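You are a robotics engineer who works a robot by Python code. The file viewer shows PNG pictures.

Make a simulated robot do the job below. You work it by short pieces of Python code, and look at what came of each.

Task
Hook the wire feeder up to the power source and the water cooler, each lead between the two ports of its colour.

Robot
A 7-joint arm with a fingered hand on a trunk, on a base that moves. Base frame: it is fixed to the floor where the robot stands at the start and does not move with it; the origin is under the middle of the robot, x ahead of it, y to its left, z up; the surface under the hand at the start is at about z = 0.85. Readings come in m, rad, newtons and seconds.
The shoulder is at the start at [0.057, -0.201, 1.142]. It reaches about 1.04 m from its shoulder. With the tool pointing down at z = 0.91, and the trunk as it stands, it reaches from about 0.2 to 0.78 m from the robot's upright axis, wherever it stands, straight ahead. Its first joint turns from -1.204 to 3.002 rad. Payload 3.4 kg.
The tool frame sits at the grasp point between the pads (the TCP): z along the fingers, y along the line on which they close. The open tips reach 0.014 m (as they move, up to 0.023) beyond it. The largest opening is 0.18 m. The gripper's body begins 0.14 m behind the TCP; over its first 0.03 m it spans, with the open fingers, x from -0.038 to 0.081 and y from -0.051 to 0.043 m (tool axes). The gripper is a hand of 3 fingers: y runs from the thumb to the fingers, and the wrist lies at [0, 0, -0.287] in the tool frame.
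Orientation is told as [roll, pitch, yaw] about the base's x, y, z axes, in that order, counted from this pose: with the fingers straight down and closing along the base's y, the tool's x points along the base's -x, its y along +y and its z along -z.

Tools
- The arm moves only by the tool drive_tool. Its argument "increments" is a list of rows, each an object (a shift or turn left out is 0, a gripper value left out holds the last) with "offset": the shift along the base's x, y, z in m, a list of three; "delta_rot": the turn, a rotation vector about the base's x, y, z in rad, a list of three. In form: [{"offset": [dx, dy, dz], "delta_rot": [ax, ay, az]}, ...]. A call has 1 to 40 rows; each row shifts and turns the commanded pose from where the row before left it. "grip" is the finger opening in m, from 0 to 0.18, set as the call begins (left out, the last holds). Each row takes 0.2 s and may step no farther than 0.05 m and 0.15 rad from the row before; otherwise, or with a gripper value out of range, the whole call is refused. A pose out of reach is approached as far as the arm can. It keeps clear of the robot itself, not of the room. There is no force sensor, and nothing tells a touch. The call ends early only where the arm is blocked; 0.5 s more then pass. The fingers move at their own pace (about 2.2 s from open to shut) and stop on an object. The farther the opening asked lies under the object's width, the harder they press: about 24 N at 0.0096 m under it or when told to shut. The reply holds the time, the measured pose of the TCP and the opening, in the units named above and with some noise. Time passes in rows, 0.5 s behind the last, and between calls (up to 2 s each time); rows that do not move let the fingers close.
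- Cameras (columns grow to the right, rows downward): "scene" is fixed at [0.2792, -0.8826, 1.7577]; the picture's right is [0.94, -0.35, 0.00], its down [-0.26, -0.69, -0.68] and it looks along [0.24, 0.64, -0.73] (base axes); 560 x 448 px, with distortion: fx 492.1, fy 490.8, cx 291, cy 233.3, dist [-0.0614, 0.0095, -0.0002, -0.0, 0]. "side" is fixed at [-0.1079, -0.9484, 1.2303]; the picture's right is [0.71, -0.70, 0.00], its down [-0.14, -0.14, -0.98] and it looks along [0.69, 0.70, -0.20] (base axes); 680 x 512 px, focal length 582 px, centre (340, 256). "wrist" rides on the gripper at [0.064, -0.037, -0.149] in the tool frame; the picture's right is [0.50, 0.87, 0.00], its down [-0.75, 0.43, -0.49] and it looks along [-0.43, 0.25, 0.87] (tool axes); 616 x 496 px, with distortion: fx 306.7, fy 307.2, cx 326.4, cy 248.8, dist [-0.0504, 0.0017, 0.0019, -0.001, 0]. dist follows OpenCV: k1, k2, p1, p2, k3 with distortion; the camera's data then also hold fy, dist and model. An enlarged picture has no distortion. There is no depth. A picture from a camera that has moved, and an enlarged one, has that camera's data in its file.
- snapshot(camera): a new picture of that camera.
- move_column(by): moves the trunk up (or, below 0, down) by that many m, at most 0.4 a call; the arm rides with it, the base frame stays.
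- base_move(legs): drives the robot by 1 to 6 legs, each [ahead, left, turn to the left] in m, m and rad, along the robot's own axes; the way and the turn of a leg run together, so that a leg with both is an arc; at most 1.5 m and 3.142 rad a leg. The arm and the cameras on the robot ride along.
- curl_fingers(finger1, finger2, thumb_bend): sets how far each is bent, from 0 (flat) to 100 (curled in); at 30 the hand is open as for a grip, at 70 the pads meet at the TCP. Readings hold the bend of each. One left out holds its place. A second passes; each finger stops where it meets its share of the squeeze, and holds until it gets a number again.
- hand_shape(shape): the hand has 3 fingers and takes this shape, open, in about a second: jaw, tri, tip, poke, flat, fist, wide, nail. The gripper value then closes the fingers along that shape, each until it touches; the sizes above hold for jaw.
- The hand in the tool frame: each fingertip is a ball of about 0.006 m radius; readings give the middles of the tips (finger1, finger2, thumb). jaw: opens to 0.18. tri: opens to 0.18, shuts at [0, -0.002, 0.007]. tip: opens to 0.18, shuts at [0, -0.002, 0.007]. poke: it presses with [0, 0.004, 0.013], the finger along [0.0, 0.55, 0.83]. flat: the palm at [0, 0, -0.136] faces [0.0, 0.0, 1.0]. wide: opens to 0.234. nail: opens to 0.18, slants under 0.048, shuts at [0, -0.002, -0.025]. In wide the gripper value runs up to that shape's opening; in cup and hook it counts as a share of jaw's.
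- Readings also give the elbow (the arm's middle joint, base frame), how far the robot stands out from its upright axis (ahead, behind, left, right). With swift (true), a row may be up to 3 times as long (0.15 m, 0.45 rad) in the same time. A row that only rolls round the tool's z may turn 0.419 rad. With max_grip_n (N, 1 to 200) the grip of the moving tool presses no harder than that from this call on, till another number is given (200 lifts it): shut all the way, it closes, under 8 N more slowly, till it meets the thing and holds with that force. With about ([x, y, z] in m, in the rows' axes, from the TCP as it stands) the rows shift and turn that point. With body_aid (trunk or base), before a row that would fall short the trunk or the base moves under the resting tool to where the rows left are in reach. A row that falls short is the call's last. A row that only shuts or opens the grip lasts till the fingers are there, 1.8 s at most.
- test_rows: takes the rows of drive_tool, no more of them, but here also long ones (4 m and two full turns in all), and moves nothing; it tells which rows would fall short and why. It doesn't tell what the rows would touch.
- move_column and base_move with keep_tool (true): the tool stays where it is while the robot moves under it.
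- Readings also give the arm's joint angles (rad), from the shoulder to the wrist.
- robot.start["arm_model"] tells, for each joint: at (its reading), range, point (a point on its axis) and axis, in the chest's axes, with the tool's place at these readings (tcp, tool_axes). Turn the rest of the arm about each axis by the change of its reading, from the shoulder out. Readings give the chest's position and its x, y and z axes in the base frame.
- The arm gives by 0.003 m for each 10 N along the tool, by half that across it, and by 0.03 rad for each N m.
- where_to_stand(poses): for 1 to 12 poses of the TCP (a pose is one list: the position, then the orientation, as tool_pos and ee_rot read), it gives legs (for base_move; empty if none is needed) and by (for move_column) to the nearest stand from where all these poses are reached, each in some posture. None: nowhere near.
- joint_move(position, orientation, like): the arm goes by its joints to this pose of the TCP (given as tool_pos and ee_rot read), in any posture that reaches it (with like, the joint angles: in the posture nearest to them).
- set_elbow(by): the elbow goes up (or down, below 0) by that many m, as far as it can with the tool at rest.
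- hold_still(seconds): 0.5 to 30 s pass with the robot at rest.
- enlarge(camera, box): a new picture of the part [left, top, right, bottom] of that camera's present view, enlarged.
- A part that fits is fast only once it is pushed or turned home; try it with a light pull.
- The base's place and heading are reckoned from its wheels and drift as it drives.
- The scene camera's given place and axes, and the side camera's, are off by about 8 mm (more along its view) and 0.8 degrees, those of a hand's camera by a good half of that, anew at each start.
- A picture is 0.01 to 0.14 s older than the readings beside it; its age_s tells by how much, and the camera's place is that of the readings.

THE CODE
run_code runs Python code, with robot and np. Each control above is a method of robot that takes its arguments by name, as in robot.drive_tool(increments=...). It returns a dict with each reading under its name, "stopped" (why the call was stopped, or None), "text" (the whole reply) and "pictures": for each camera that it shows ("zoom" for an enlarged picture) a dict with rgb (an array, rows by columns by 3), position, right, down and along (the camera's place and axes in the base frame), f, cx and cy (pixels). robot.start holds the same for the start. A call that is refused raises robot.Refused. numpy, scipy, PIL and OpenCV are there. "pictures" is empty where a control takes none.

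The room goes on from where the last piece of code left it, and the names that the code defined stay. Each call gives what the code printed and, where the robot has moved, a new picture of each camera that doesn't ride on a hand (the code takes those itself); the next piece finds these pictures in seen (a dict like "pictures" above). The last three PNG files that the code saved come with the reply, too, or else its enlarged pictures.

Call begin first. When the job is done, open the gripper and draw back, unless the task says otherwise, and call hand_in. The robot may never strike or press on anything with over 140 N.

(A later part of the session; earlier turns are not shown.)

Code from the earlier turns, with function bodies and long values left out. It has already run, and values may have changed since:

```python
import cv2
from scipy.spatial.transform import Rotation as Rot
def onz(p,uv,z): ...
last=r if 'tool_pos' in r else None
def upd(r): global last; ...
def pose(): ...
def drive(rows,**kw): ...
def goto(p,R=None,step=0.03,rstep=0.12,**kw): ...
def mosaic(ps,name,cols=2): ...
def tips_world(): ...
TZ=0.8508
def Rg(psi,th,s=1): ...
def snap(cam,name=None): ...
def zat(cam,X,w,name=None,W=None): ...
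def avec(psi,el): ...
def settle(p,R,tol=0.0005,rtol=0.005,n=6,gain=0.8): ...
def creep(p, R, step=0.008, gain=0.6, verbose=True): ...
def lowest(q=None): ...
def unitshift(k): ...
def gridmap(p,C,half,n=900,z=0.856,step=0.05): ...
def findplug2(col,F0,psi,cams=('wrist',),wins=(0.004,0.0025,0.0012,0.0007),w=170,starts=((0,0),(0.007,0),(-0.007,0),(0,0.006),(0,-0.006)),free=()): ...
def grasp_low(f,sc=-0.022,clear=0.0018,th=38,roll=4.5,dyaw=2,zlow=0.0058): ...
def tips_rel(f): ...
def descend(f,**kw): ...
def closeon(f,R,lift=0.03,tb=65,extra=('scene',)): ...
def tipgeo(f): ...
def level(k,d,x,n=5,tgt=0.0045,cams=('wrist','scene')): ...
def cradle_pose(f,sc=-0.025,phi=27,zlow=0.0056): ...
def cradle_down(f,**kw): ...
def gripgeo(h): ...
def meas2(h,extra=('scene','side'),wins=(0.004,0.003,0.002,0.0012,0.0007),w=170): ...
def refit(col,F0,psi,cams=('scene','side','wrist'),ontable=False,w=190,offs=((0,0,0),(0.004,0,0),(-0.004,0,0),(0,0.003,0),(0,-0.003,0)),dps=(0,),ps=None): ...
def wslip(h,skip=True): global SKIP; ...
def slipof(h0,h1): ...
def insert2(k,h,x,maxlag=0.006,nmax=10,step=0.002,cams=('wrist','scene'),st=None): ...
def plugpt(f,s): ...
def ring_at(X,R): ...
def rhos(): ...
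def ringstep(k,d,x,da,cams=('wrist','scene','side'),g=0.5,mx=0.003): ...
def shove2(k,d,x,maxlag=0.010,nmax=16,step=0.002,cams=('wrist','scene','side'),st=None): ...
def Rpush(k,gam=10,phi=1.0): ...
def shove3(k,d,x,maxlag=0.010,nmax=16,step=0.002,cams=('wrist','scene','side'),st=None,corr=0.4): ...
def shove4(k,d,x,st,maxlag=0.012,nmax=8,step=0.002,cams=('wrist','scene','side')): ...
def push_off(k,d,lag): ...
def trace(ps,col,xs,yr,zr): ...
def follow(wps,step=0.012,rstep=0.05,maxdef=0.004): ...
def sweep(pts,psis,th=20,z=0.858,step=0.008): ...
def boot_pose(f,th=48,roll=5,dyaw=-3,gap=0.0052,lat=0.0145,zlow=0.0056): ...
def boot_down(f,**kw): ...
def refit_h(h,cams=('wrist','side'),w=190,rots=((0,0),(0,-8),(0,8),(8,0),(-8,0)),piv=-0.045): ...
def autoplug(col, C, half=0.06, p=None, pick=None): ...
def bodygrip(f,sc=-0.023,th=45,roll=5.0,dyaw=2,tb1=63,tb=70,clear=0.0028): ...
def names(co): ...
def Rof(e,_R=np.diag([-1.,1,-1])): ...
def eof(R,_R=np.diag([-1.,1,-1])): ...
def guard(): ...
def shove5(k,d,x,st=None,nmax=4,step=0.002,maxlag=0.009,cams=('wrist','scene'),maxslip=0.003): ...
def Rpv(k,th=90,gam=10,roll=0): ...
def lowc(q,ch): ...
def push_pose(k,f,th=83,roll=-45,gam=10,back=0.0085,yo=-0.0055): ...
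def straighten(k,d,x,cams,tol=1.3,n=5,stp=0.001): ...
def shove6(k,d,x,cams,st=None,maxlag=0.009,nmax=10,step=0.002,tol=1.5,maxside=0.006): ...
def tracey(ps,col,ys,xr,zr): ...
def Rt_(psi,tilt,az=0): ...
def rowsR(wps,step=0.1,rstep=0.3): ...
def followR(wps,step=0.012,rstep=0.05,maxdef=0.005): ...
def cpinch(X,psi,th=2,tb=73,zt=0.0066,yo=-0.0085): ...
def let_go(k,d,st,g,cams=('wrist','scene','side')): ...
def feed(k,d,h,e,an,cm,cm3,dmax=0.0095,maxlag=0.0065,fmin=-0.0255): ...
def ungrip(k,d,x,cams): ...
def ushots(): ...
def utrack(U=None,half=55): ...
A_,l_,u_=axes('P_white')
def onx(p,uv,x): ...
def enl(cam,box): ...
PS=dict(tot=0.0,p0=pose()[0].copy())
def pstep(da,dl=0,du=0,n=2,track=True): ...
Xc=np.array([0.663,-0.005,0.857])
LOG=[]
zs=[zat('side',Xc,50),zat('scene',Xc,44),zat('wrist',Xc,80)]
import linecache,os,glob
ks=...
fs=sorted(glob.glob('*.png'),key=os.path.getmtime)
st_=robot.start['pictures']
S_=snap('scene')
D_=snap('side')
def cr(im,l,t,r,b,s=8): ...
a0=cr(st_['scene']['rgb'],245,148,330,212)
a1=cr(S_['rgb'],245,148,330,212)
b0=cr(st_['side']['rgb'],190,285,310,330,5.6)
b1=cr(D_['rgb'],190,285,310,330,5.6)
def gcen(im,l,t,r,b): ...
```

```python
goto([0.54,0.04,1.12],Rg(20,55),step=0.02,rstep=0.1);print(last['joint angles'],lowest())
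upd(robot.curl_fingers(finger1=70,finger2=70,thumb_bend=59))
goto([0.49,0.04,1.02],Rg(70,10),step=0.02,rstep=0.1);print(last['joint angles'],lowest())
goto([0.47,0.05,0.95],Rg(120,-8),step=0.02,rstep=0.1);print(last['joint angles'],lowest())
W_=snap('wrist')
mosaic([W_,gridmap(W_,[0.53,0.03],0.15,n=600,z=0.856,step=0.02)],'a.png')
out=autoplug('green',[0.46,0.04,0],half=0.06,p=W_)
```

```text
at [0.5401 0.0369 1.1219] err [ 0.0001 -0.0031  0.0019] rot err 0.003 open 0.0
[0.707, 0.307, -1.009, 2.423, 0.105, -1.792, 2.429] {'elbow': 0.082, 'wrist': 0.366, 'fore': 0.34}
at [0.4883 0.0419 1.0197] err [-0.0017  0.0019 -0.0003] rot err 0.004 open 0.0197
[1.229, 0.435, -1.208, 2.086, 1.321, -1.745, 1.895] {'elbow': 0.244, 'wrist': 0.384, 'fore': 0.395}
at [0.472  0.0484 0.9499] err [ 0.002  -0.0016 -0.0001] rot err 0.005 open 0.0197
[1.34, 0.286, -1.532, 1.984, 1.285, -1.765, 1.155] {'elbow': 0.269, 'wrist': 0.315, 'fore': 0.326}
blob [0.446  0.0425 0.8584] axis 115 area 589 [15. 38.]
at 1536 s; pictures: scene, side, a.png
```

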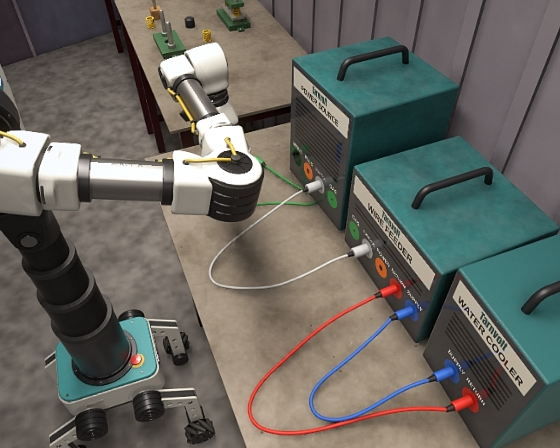

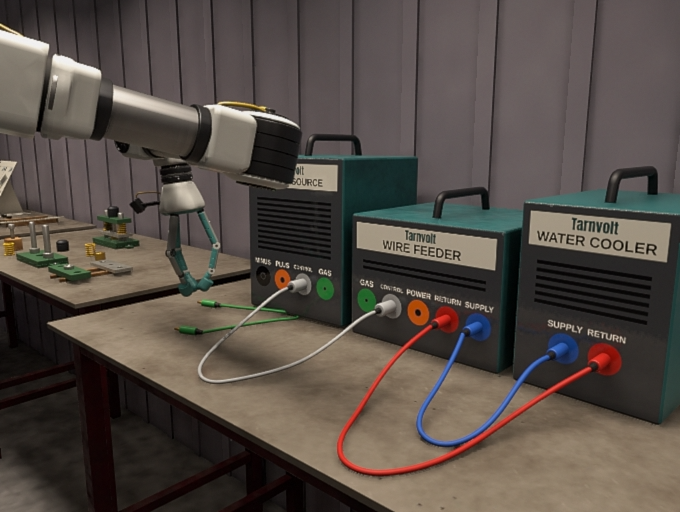

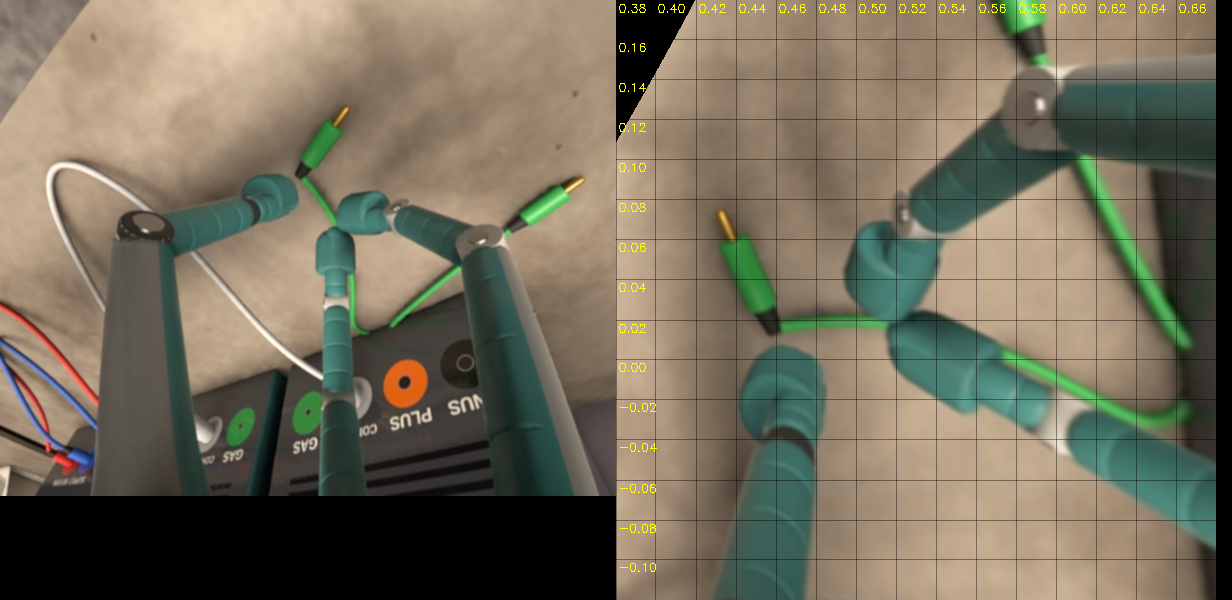

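```python
c=out[1][0] if len(out)>1 else out[0][0]
fg,o=findplug2('green',c+0.018*avec(np.radians(115),0),115,cams=('wrist','side'))
upd(robot.curl_fingers(finger1=70,finger2=70,thumb_bend=59))
hg,Rq=bodygrip(fg,th=-20,roll=2.0,dyaw=0,clear=0.0025,sc=-0.018,tb1=64)
drive([{'offset':[0,0,0.003]}]*3);print(last['fingertips'],last['joint angles'])
mosaic(o+[snap('wrist'),zat('side',c,114)],'a.png')
```

```text
F [0.438  0.0599 0.8608] psi 114.4 el 0.1 n [186, 206] med 0.09 {'r': 0.0076, 'Lb': 0.0361, 'rp': 0.0028, 'Lp': 0.0155, 'rb0': 0.0056, 'rb1': 0.004, 'Lboot': 0.0128, 'id': 4.0}
at [0.4565 0.0505 0.8903] err [-0.0002 -0.0013 -0.0005] rot err 0.006 open 0.0197
True [[-10.6, -16.5, -1.3], [-21.8, -16.6, 1.4], [-15.7, 17.5, -1.0]]
settled 1 err mm [ 1.1 -0.3 -1.4] rot [-0.002 -0.001  0.002]
tips a,l,u [[-11.9, -16.1, -0.4], [-24.3, -16.1, 3.0], [-16.8, 17.4, 0.4]] [[0.0051, 0.003, 0.007], [-0.0077, 0.0031, 0.008], [-0.0002, -0.0305, 0.0068]] {'elbow': 0.265, 'wrist': 0.216, 'fore': 0.225}
[[-6.2, -17.6, -2.1], [-21.8, -16.7, 3.2], [-17.5, 9.4, -0.3]]
[[-12.2, -17.3, -0.7], [-23.4, -17.0, 3.0], [-17.9, 8.2, -0.1]]
[[0.0011, 0.005, 0.0082], [-0.0099, 0.0012, 0.0074], [0.0002, -0.021, 0.0097]] [71.0, 69.0, 66.0] [[-14.9, -17.7, 1.4], [-24.9, -13.8, 5.9], [-16.2, 8.3, -0.3]]
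[[0.0143, 0.0009, 0.0073], [0.0031, 0.0062, 0.0068], [0.0006, -0.0187, 0.0115]] [1.367, 0.136, -1.826, 1.906, 1.18, -1.719, 1.412]
at 1549 s; pictures: scene, side, a.png
```

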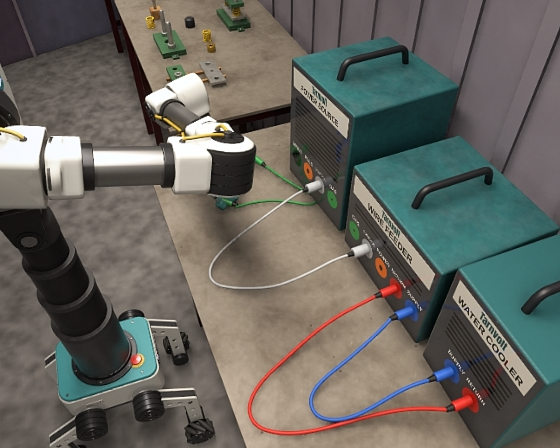

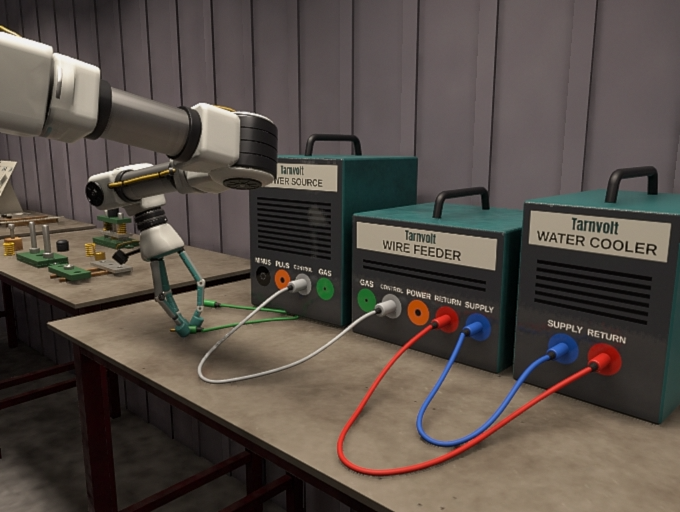

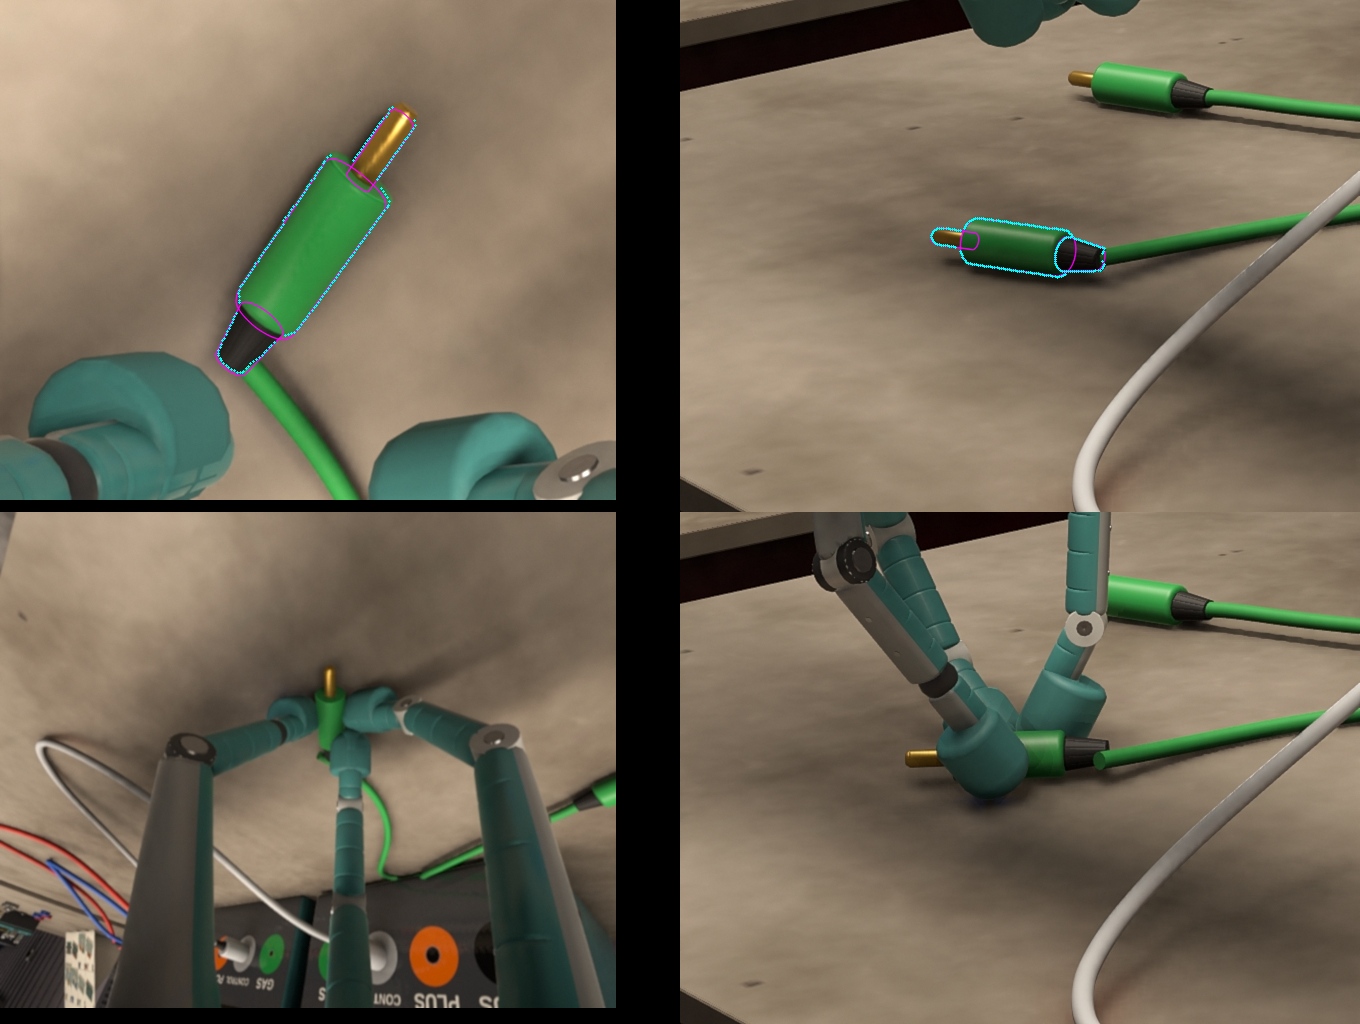

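```python
Xk=np.array([0.459,0.014,0.864])
z0=[zat('side',Xk,40),zat('wrist',Xk,100)]
drive([{'offset':[0,0,0.003]}]*3);print(last['fingertips'])
Xk[2]+=0.005
z1=[zat('side',Xk,40),zat('wrist',Xk,100)]
mosaic(z0+z1,'a.png')
```

```text
[[0.0177, -0.0009, 0.0098], [-0.0006, 0.0054, 0.0062], [0.0, -0.0184, 0.0146]]
at 1551 s; pictures: scene, side, a.png
```

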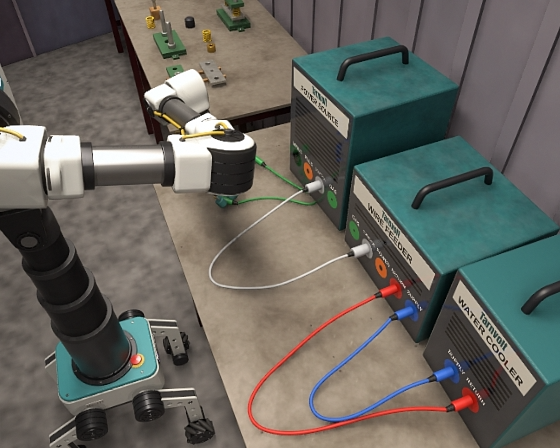

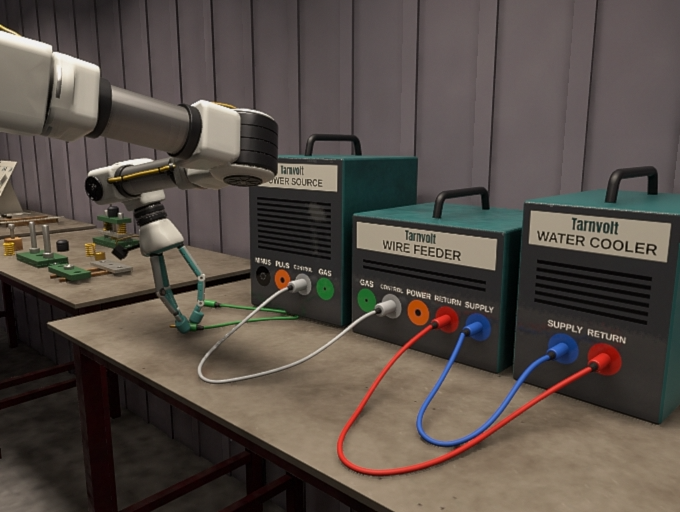

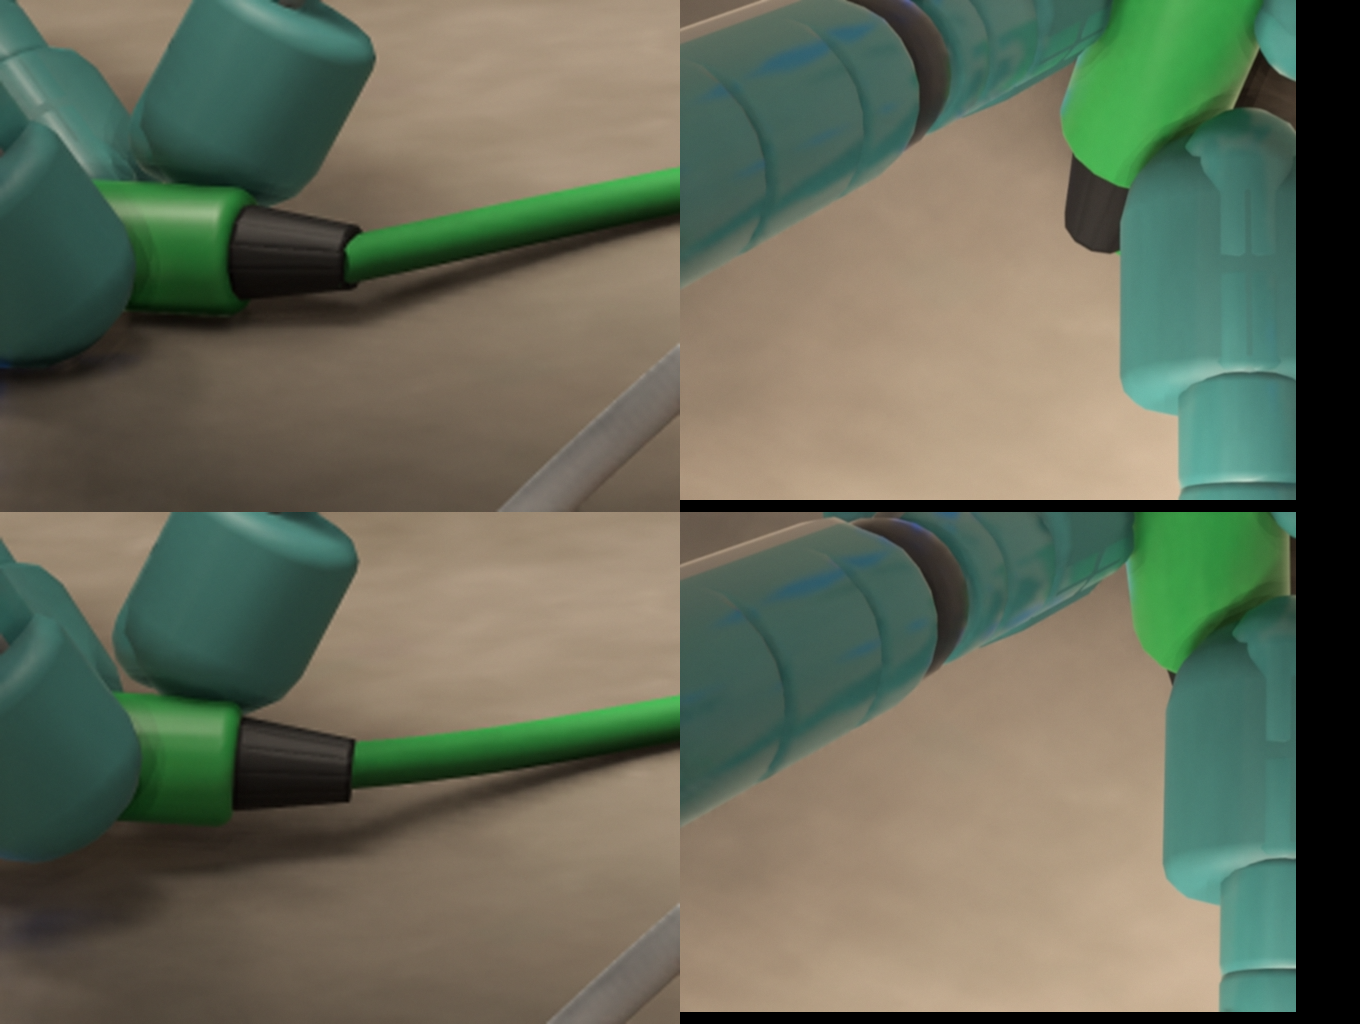

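```python
i0=[snap('wrist'),zat('side',np.array([0.47,0.02,0.88]),130)]
print(last['text'])
upd(robot.hold_still(seconds=1.0));print(last['fingertips'],last['bend'],last['tool_pos'])
i1=[snap('wrist'),zat('side',np.array([0.56,0.0,0.88]),170)]
upd(robot.hold_still(seconds=1.0));print(last['fingertips'],last['bend'],last['tool_pos'])
mosaic(i0+i1,'a.png')
```

```text
time: 1551.5
tool_pos: [0.4556, 0.052, 0.8804]
ee_rot: [0.036, -0.349, -1.162]
opening: 0.0096
shape: fingers
bend: [66.0, 71.0, 70.0]
fingertips: [[0.0177, -0.0009, 0.0098], [-0.0006, 0.0054, 0.0062], [0.0, -0.0184, 0.0146]]
joint angles: [1.379, 0.136, -1.81, 1.916, 1.194, -1.735, 1.414]
elbow: [0.4016, -0.2257, 1.2169]
joints allow a turn about the tool's z of: [1.745, -4.363]
trunk travel left (down, up): [-0.411, 0.131]
robot x, y, heading: [-0.0001, -0.0028, 0.001]
stands out: [0.497, 0.255, 0.237, 0.295]
chest position: [0.0076, -0.0028, 1.3044]
chest axes: [[0.9999, 0.0, -0.015], [0.0, 1.0, 0.0017], [0.015, -0.0017, 0.9999]]
[[0.0177, -0.0009, 0.0098], [-0.0004, 0.0041, 0.0063], [0.0, -0.0184, 0.0146]] [66.0, 71.0, 70.0] [0.4558, 0.0519, 0.8815]
[[0.0177, -0.0009, 0.0098], [-0.0004, 0.0041, 0.0063], [0.0, -0.0184, 0.0146]] [66.0, 71.0, 70.0] [0.4558, 0.052, 0.8815]
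at 1553 s; pictures: scene, side, a.png
```

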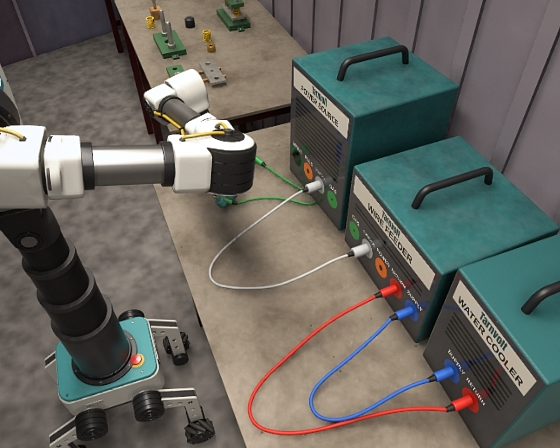

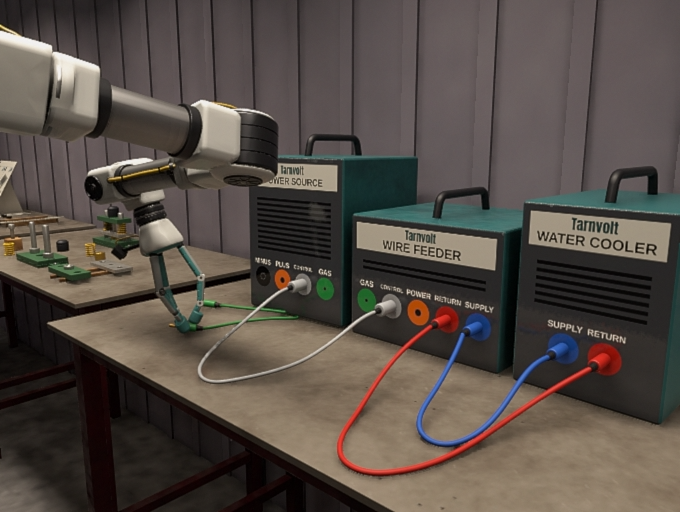

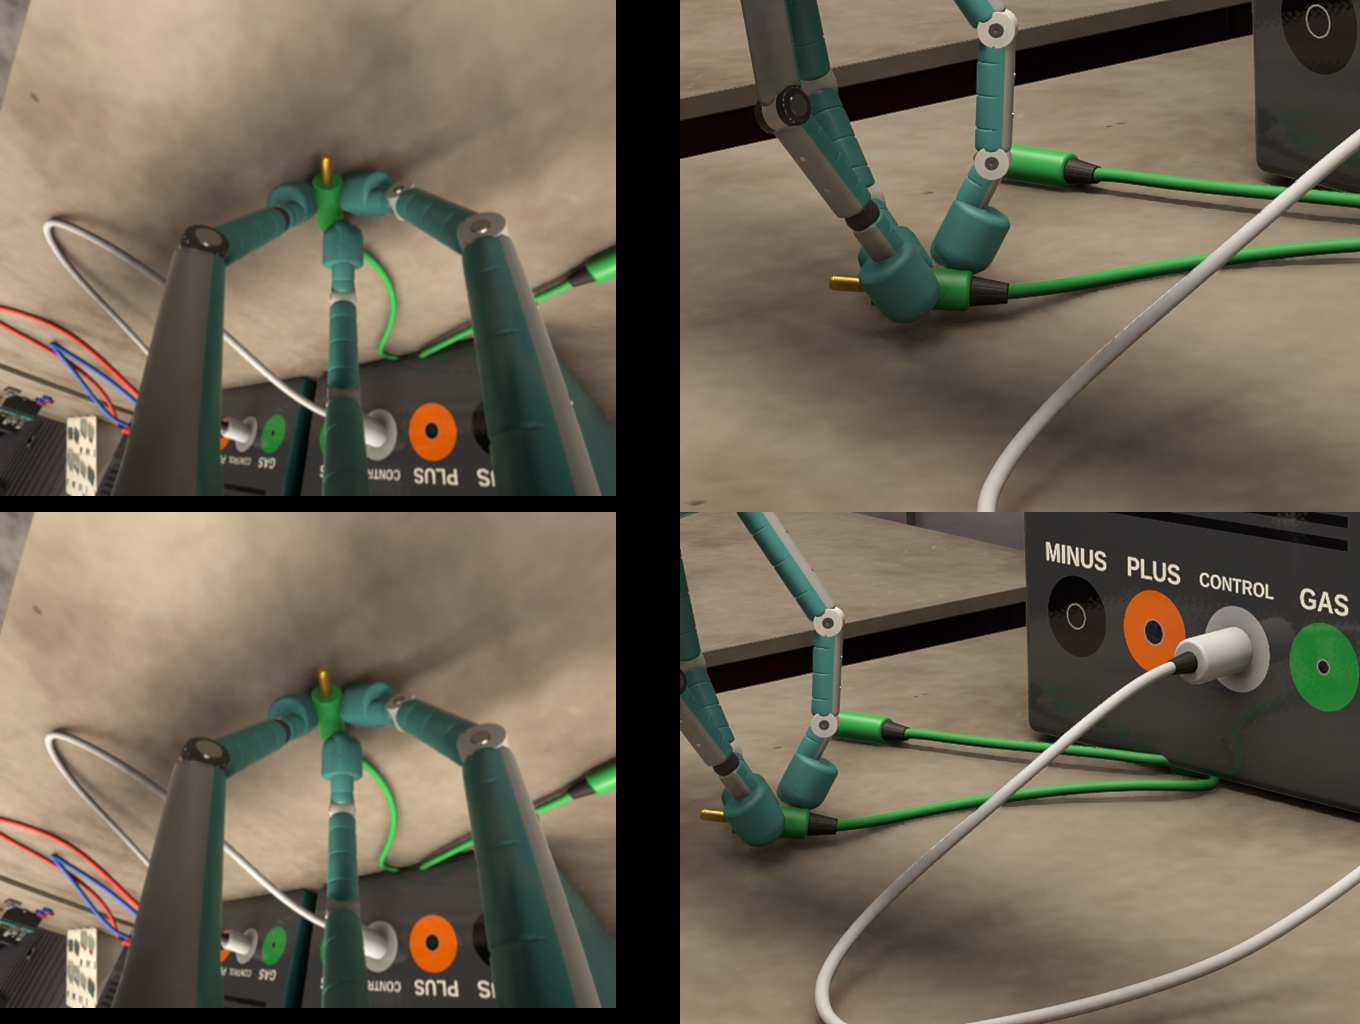

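```python
p_,R_=pose()
Rz_=Rot.from_rotvec([0,0,np.radians(35)]).as_matrix();piv=np.array([0.46,0.015,p_[2]])
goto(piv+Rz_@(p_-piv),Rz_@R_,step=0.008,rstep=0.08)
drive([{'offset':[0,0,-0.0028]}]*3);print(tips_world()-[0,0,TZ])
upd(robot.curl_fingers(finger1=62,finger2=62,thumb_bend=59))
drive([{'offset':[0,0,0.01]}]*6)
upd(robot.curl_fingers(finger1=70,finger2=70,thumb_bend=59))
goto([0.57,0.16,0.93],Rg(115,0),step=0.02,rstep=0.1);print(last['joint angles'],lowest())
W_=snap('wrist')
out=autoplug('green',[0.578,0.19,0],half=0.04,p=W_)
fg,o=findplug2('green',out[0][0]+0.018*avec(np.radians(115),0),115,cams=('wrist','side'))
mosaic([W_,gridmap(W_,[0.58,0.08],0.14,n=600,z=0.857,step=0.02)]+o,'a.png')
```

```text
at [0.4357 0.0438 0.8814] err [ 0.0004  0.0009 -0.0001] rot err 0.005 open 0.0097
[[0.4247 0.0506 0.012 ]
 [0.4449 0.0425 0.0213]
 [0.431  0.0272 0.0108]]
at [0.5688 0.162  0.9326] err [-0.0012  0.002   0.0026] rot err 0.009 open 0.021
[1.438, -0.005, -1.607, 1.374, 1.435, -1.508, 0.941] {'elbow': 0.303, 'wrist': 0.301, 'fore': 0.316}
blob [0.578  0.1893 0.8584] axis 99 area 359 [15. 23.]
F [0.5738 0.2005 0.8602] psi 110.0 el 0.0 n [140, 194] med 0.08 {'r': 0.0076, 'Lb': 0.0361, 'rp': 0.0028, 'Lp': 0.0155, 'rb0': 0.0056, 'rb1': 0.004, 'Lboot': 0.0128, 'id': 4.0}
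at 1563 s; pictures: scene, side, a.png
```

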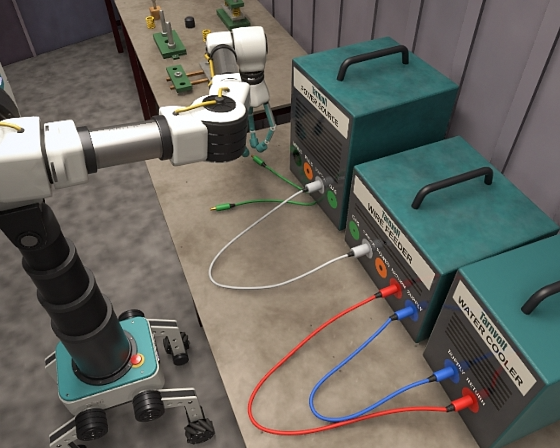

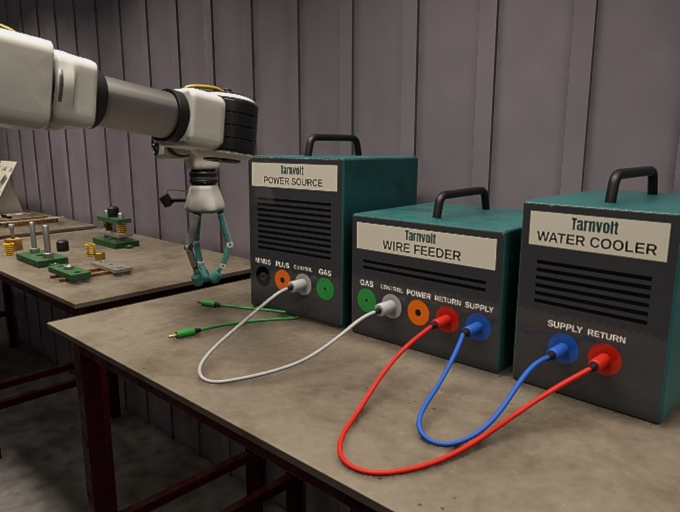

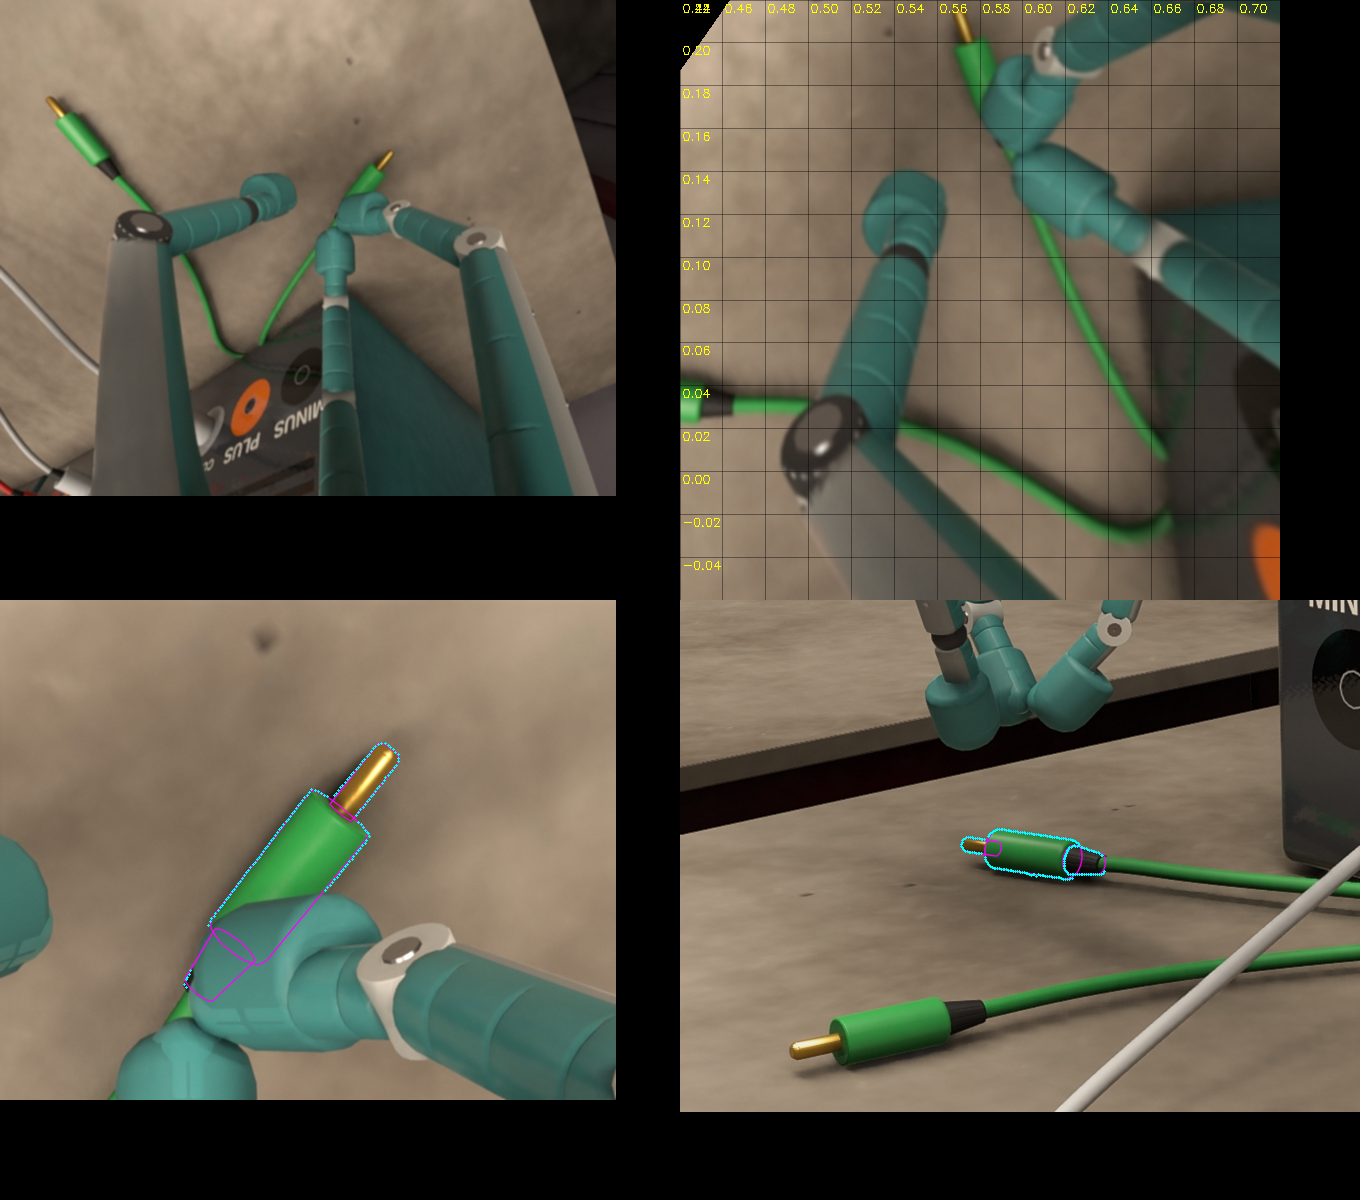

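```python
psi_=fg['psi'];a_=avec(np.radians(psi_),0);ll=np.array([-a_[1],a_[0],0])
upd(robot.curl_fingers(finger1=70,finger2=70,thumb_bend=61))
Re=Rt_(psi_,6,-20)
Cc=fg['F']-0.051*a_;Cc[2]=TZ+0.0085
pe=Cc-Re@np.array([0,-0.0095,0.0075])
goto(pe+[0,0,0.028],Re,step=0.015,rstep=0.1)
creep(pe,Re,step=0.008,verbose=False);settle(pe,Re,tol=0.0008,n=2,gain=0.6)
print(tips_rel(fg),last['fingertips'])
i0=zat('wrist',Cc,200)
upd(robot.curl_fingers(thumb_bend=72));print(last['fingertips'],last['bend'],tips_rel(fg))
drive([{'offset':[0,0,0.001]}]);upd(robot.curl_fingers(thumb_bend=72));print(last['fingertips'],last['bend'],tips_rel(fg))
mosaic([i0,zat('wrist',Cc,200),zat('side',Cc,70),snap('wrist')],'a.png')
```

```text
at [0.5978 0.1557 0.8947] err [-0.0016 -0.0004 -0.0008] rot err 0.003 open 0.0162
settled 1 err mm [0.3 0.1 0.5] rot [ 0.004 -0.001 -0.001]
[[-45.2, -13.3, 0.8], [-56.9, -11.9, 1.7], [-50.6, 17.8, -1.6]] [[0.0058, 0.0041, 0.0077], [-0.006, 0.0028, 0.0076], [0.0005, -0.0271, 0.0081]]
[[0.0073, 0.0062, 0.0078], [-0.0055, 0.0068, 0.0088], [-0.0014, -0.008, 0.0069]] [68.0, 69.0, 70.0] [[-44.0, -15.8, 0.4], [-56.9, -16.4, 0.4], [-52.7, -1.5, 0.8]]
[[0.0054, 0.0085, 0.009], [-0.0058, 0.0089, 0.0083], [-0.0003, -0.0063, 0.0069]] [68.0, 69.0, 70.0] [[-45.1, -17.6, 0.8], [-56.2, -18.0, 2.3], [-50.6, -2.7, 2.2]]
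at 1572 s; pictures: scene, side, a.png
```

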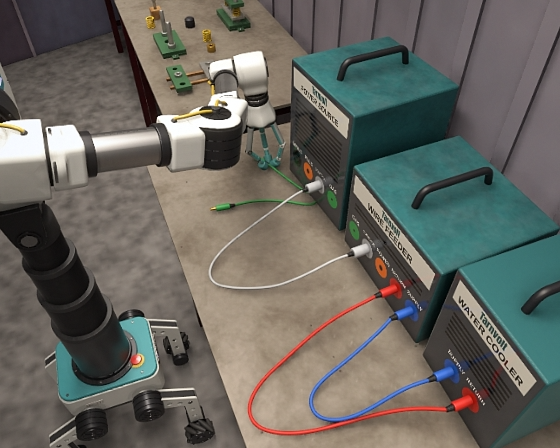

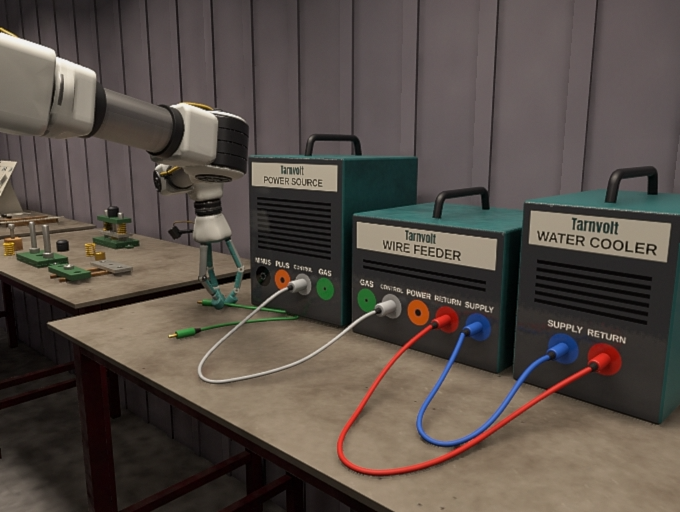

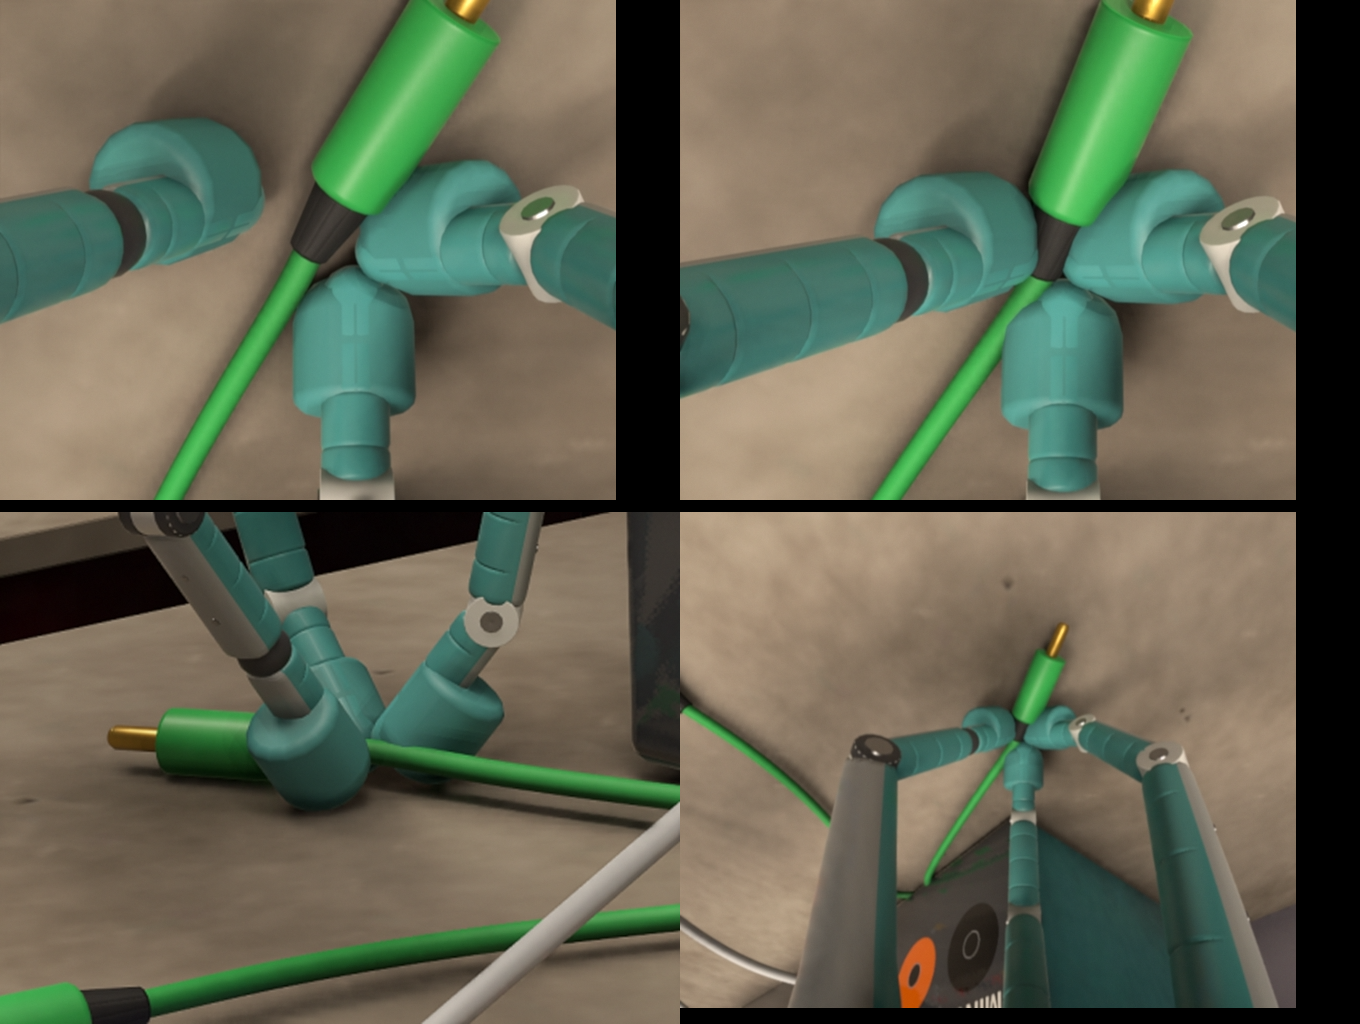

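```python
E_=np.array([0.665,0.006,0]);pc,Rc=pose();off=np.array([0,0.002,0.0075]);Pn=pc+Rc@off
rad=np.hypot(*(Pn-E_)[:2]);a0=np.degrees(np.arctan2(*(Pn-E_)[1::-1]));zP=Pn[2]+0.002;print(Pn,rad,a0)
for ang in (a0+10,a0+20,a0+30,152):
    R_=Rt_(ang-2,6,ang-150);X_=E_+(rad-0.004)*avec(np.radians(ang),0);X_[2]=zP
    goto(X_-R_@off,R_,step=0.008,rstep=0.06);print(last['fingertips'])
print(utrack())
mosaic([zat('wrist',X_,200),snap('wrist'),zat('side',Xc,50),zat('side',X_,80)],'a.png')
```

```text
[0.6014 0.1569 0.8606] 0.16375810376882094 112.85496332148256
at [0.5765 0.1398 0.8692] err [ 0.0006  0.0003 -0.0007] rot err 0.006 open 0.0014
[[0.0062, 0.0082, 0.0084], [-0.0059, 0.0083, 0.0078], [-0.0003, -0.0063, 0.0069]]
at [0.555  0.1224 0.8694] err [ 0.0009  0.0004 -0.0005] rot err 0.008 open 0.0014
[[0.007, 0.0072, 0.0095], [-0.0067, 0.0089, 0.0082], [-0.0012, -0.0087, 0.0063]]
at [0.5335 0.1011 0.8716] err [-0.0021  0.0001  0.0017] rot err 0.007 open 0.0017
[[0.007, 0.0072, 0.0095], [-0.0067, 0.0089, 0.0082], [0.0003, -0.0072, 0.0071]]
at [0.5225 0.0783 0.869 ] err [ 0.0003 -0.0009 -0.0009] rot err 0.010 open 0.0017
[[0.007, 0.0072, 0.0095], [-0.0067, 0.0089, 0.0082], [0.0003, -0.0072, 0.0071]]
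{'fr': array([0.4, 0. , 0.3]), 'rr': array([0.1, 0. , 0. ]), 'gas': array([0.2, 0.2, 0.3])}
at 1578 s; pictures: scene, side, a.png
```

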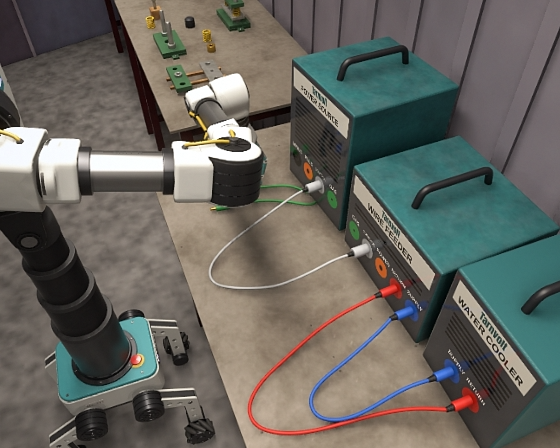

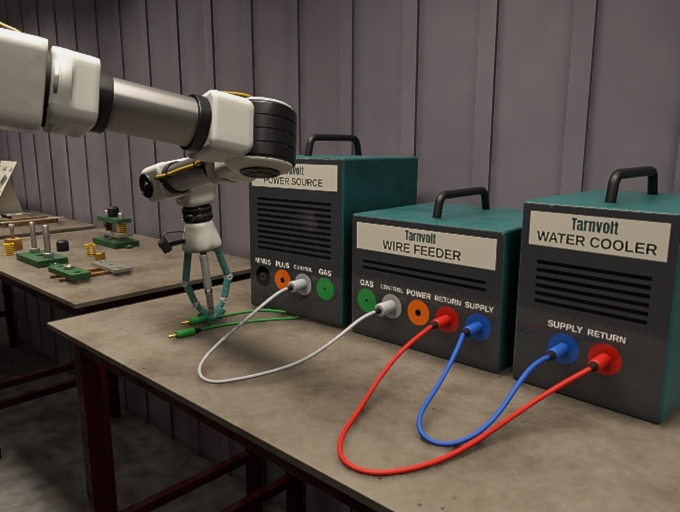

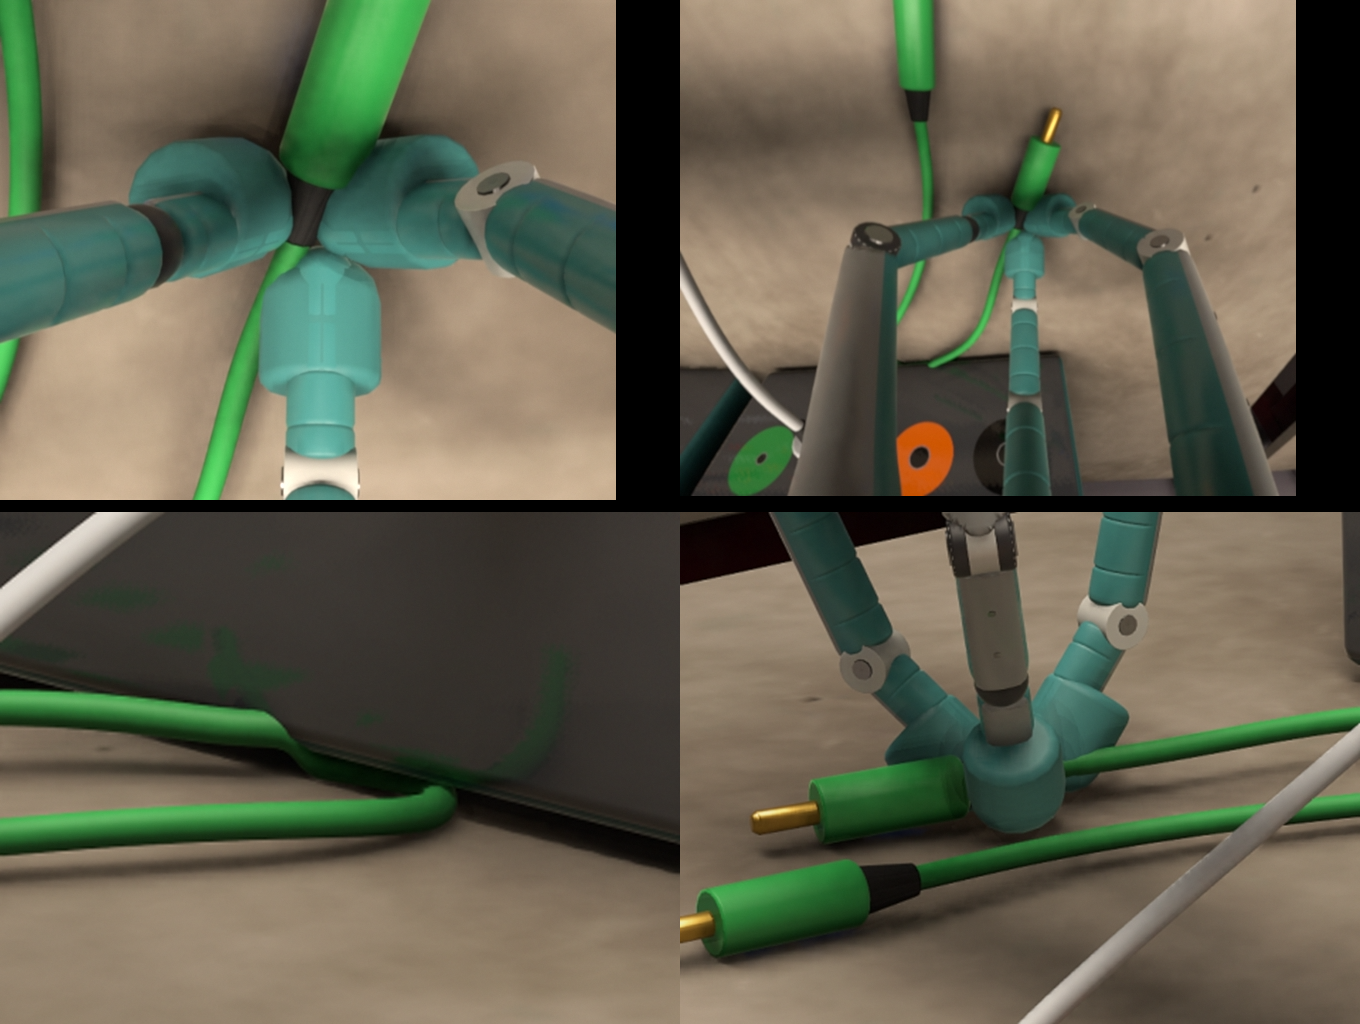

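```python
dv=avec(np.radians(156),0);PL=dict(tot=0,p0=pose()[0].copy(),c0=np.array(last['chest axes'][2]))
def pull(ds,n=2,dz=0):
    r=drive([{'offset':(ds/n*dv+[0,0,dz/n]).tolist()}]*n);PL['tot']+=ds
    lag=PL['tot']-(pose()[0]-PL['p0'])@dv;tw=tips_world()
    print('cmd %.0f lag %.1f'%(PL['tot']*1e3,lag*1e3),np.round(np.array(last['fingertips'])*1000).astype(int).tolist(),'tilt',((np.array(last['chest axes'][2])-PL['c0'])[:2]*1e3).round(1),'z %.1f'%((tw[:,2].min()-TZ)*1e3),unitshift('P_white'))
    return lag
ims=[]
for i in range(7):
    lag=pull(0.003)
    if i in(2,4): ims.append(zat('side',Xc,50))
    if lag>0.006: break
mosaic(ims[-1:]+[zat('side',Xc,50),zat('wrist',X_,200),snap('wrist')],'a.png')
```

```text
cmd 3 lag 0.2 [[7, 7, 10], [-7, 9, 8], [0, -7, 7]] tilt [ 0.  -0.1] z 9.2 [ 0.  -0.3  1.6]
cmd 6 lag 2.1 [[7, 7, 10], [-7, 9, 8], [0, -7, 7]] tilt [ 0.3 -0.3] z 8.7 [ 0.  -0.2  1.6]
cmd 9 lag 3.9 [[7, 8, 9], [-7, 9, 8], [0, -7, 7]] tilt [ 0.8 -0.8] z 9.6 [ 0.  -0.2  1.6]
cmd 12 lag 6.4 [[6, 9, 10], [-7, 9, 8], [0, -7, 7]] tilt [ 1.1 -1.2] z 8.4 [ 0.  -0.2  1.6]
at 1580 s; pictures: scene, side, a.png
```

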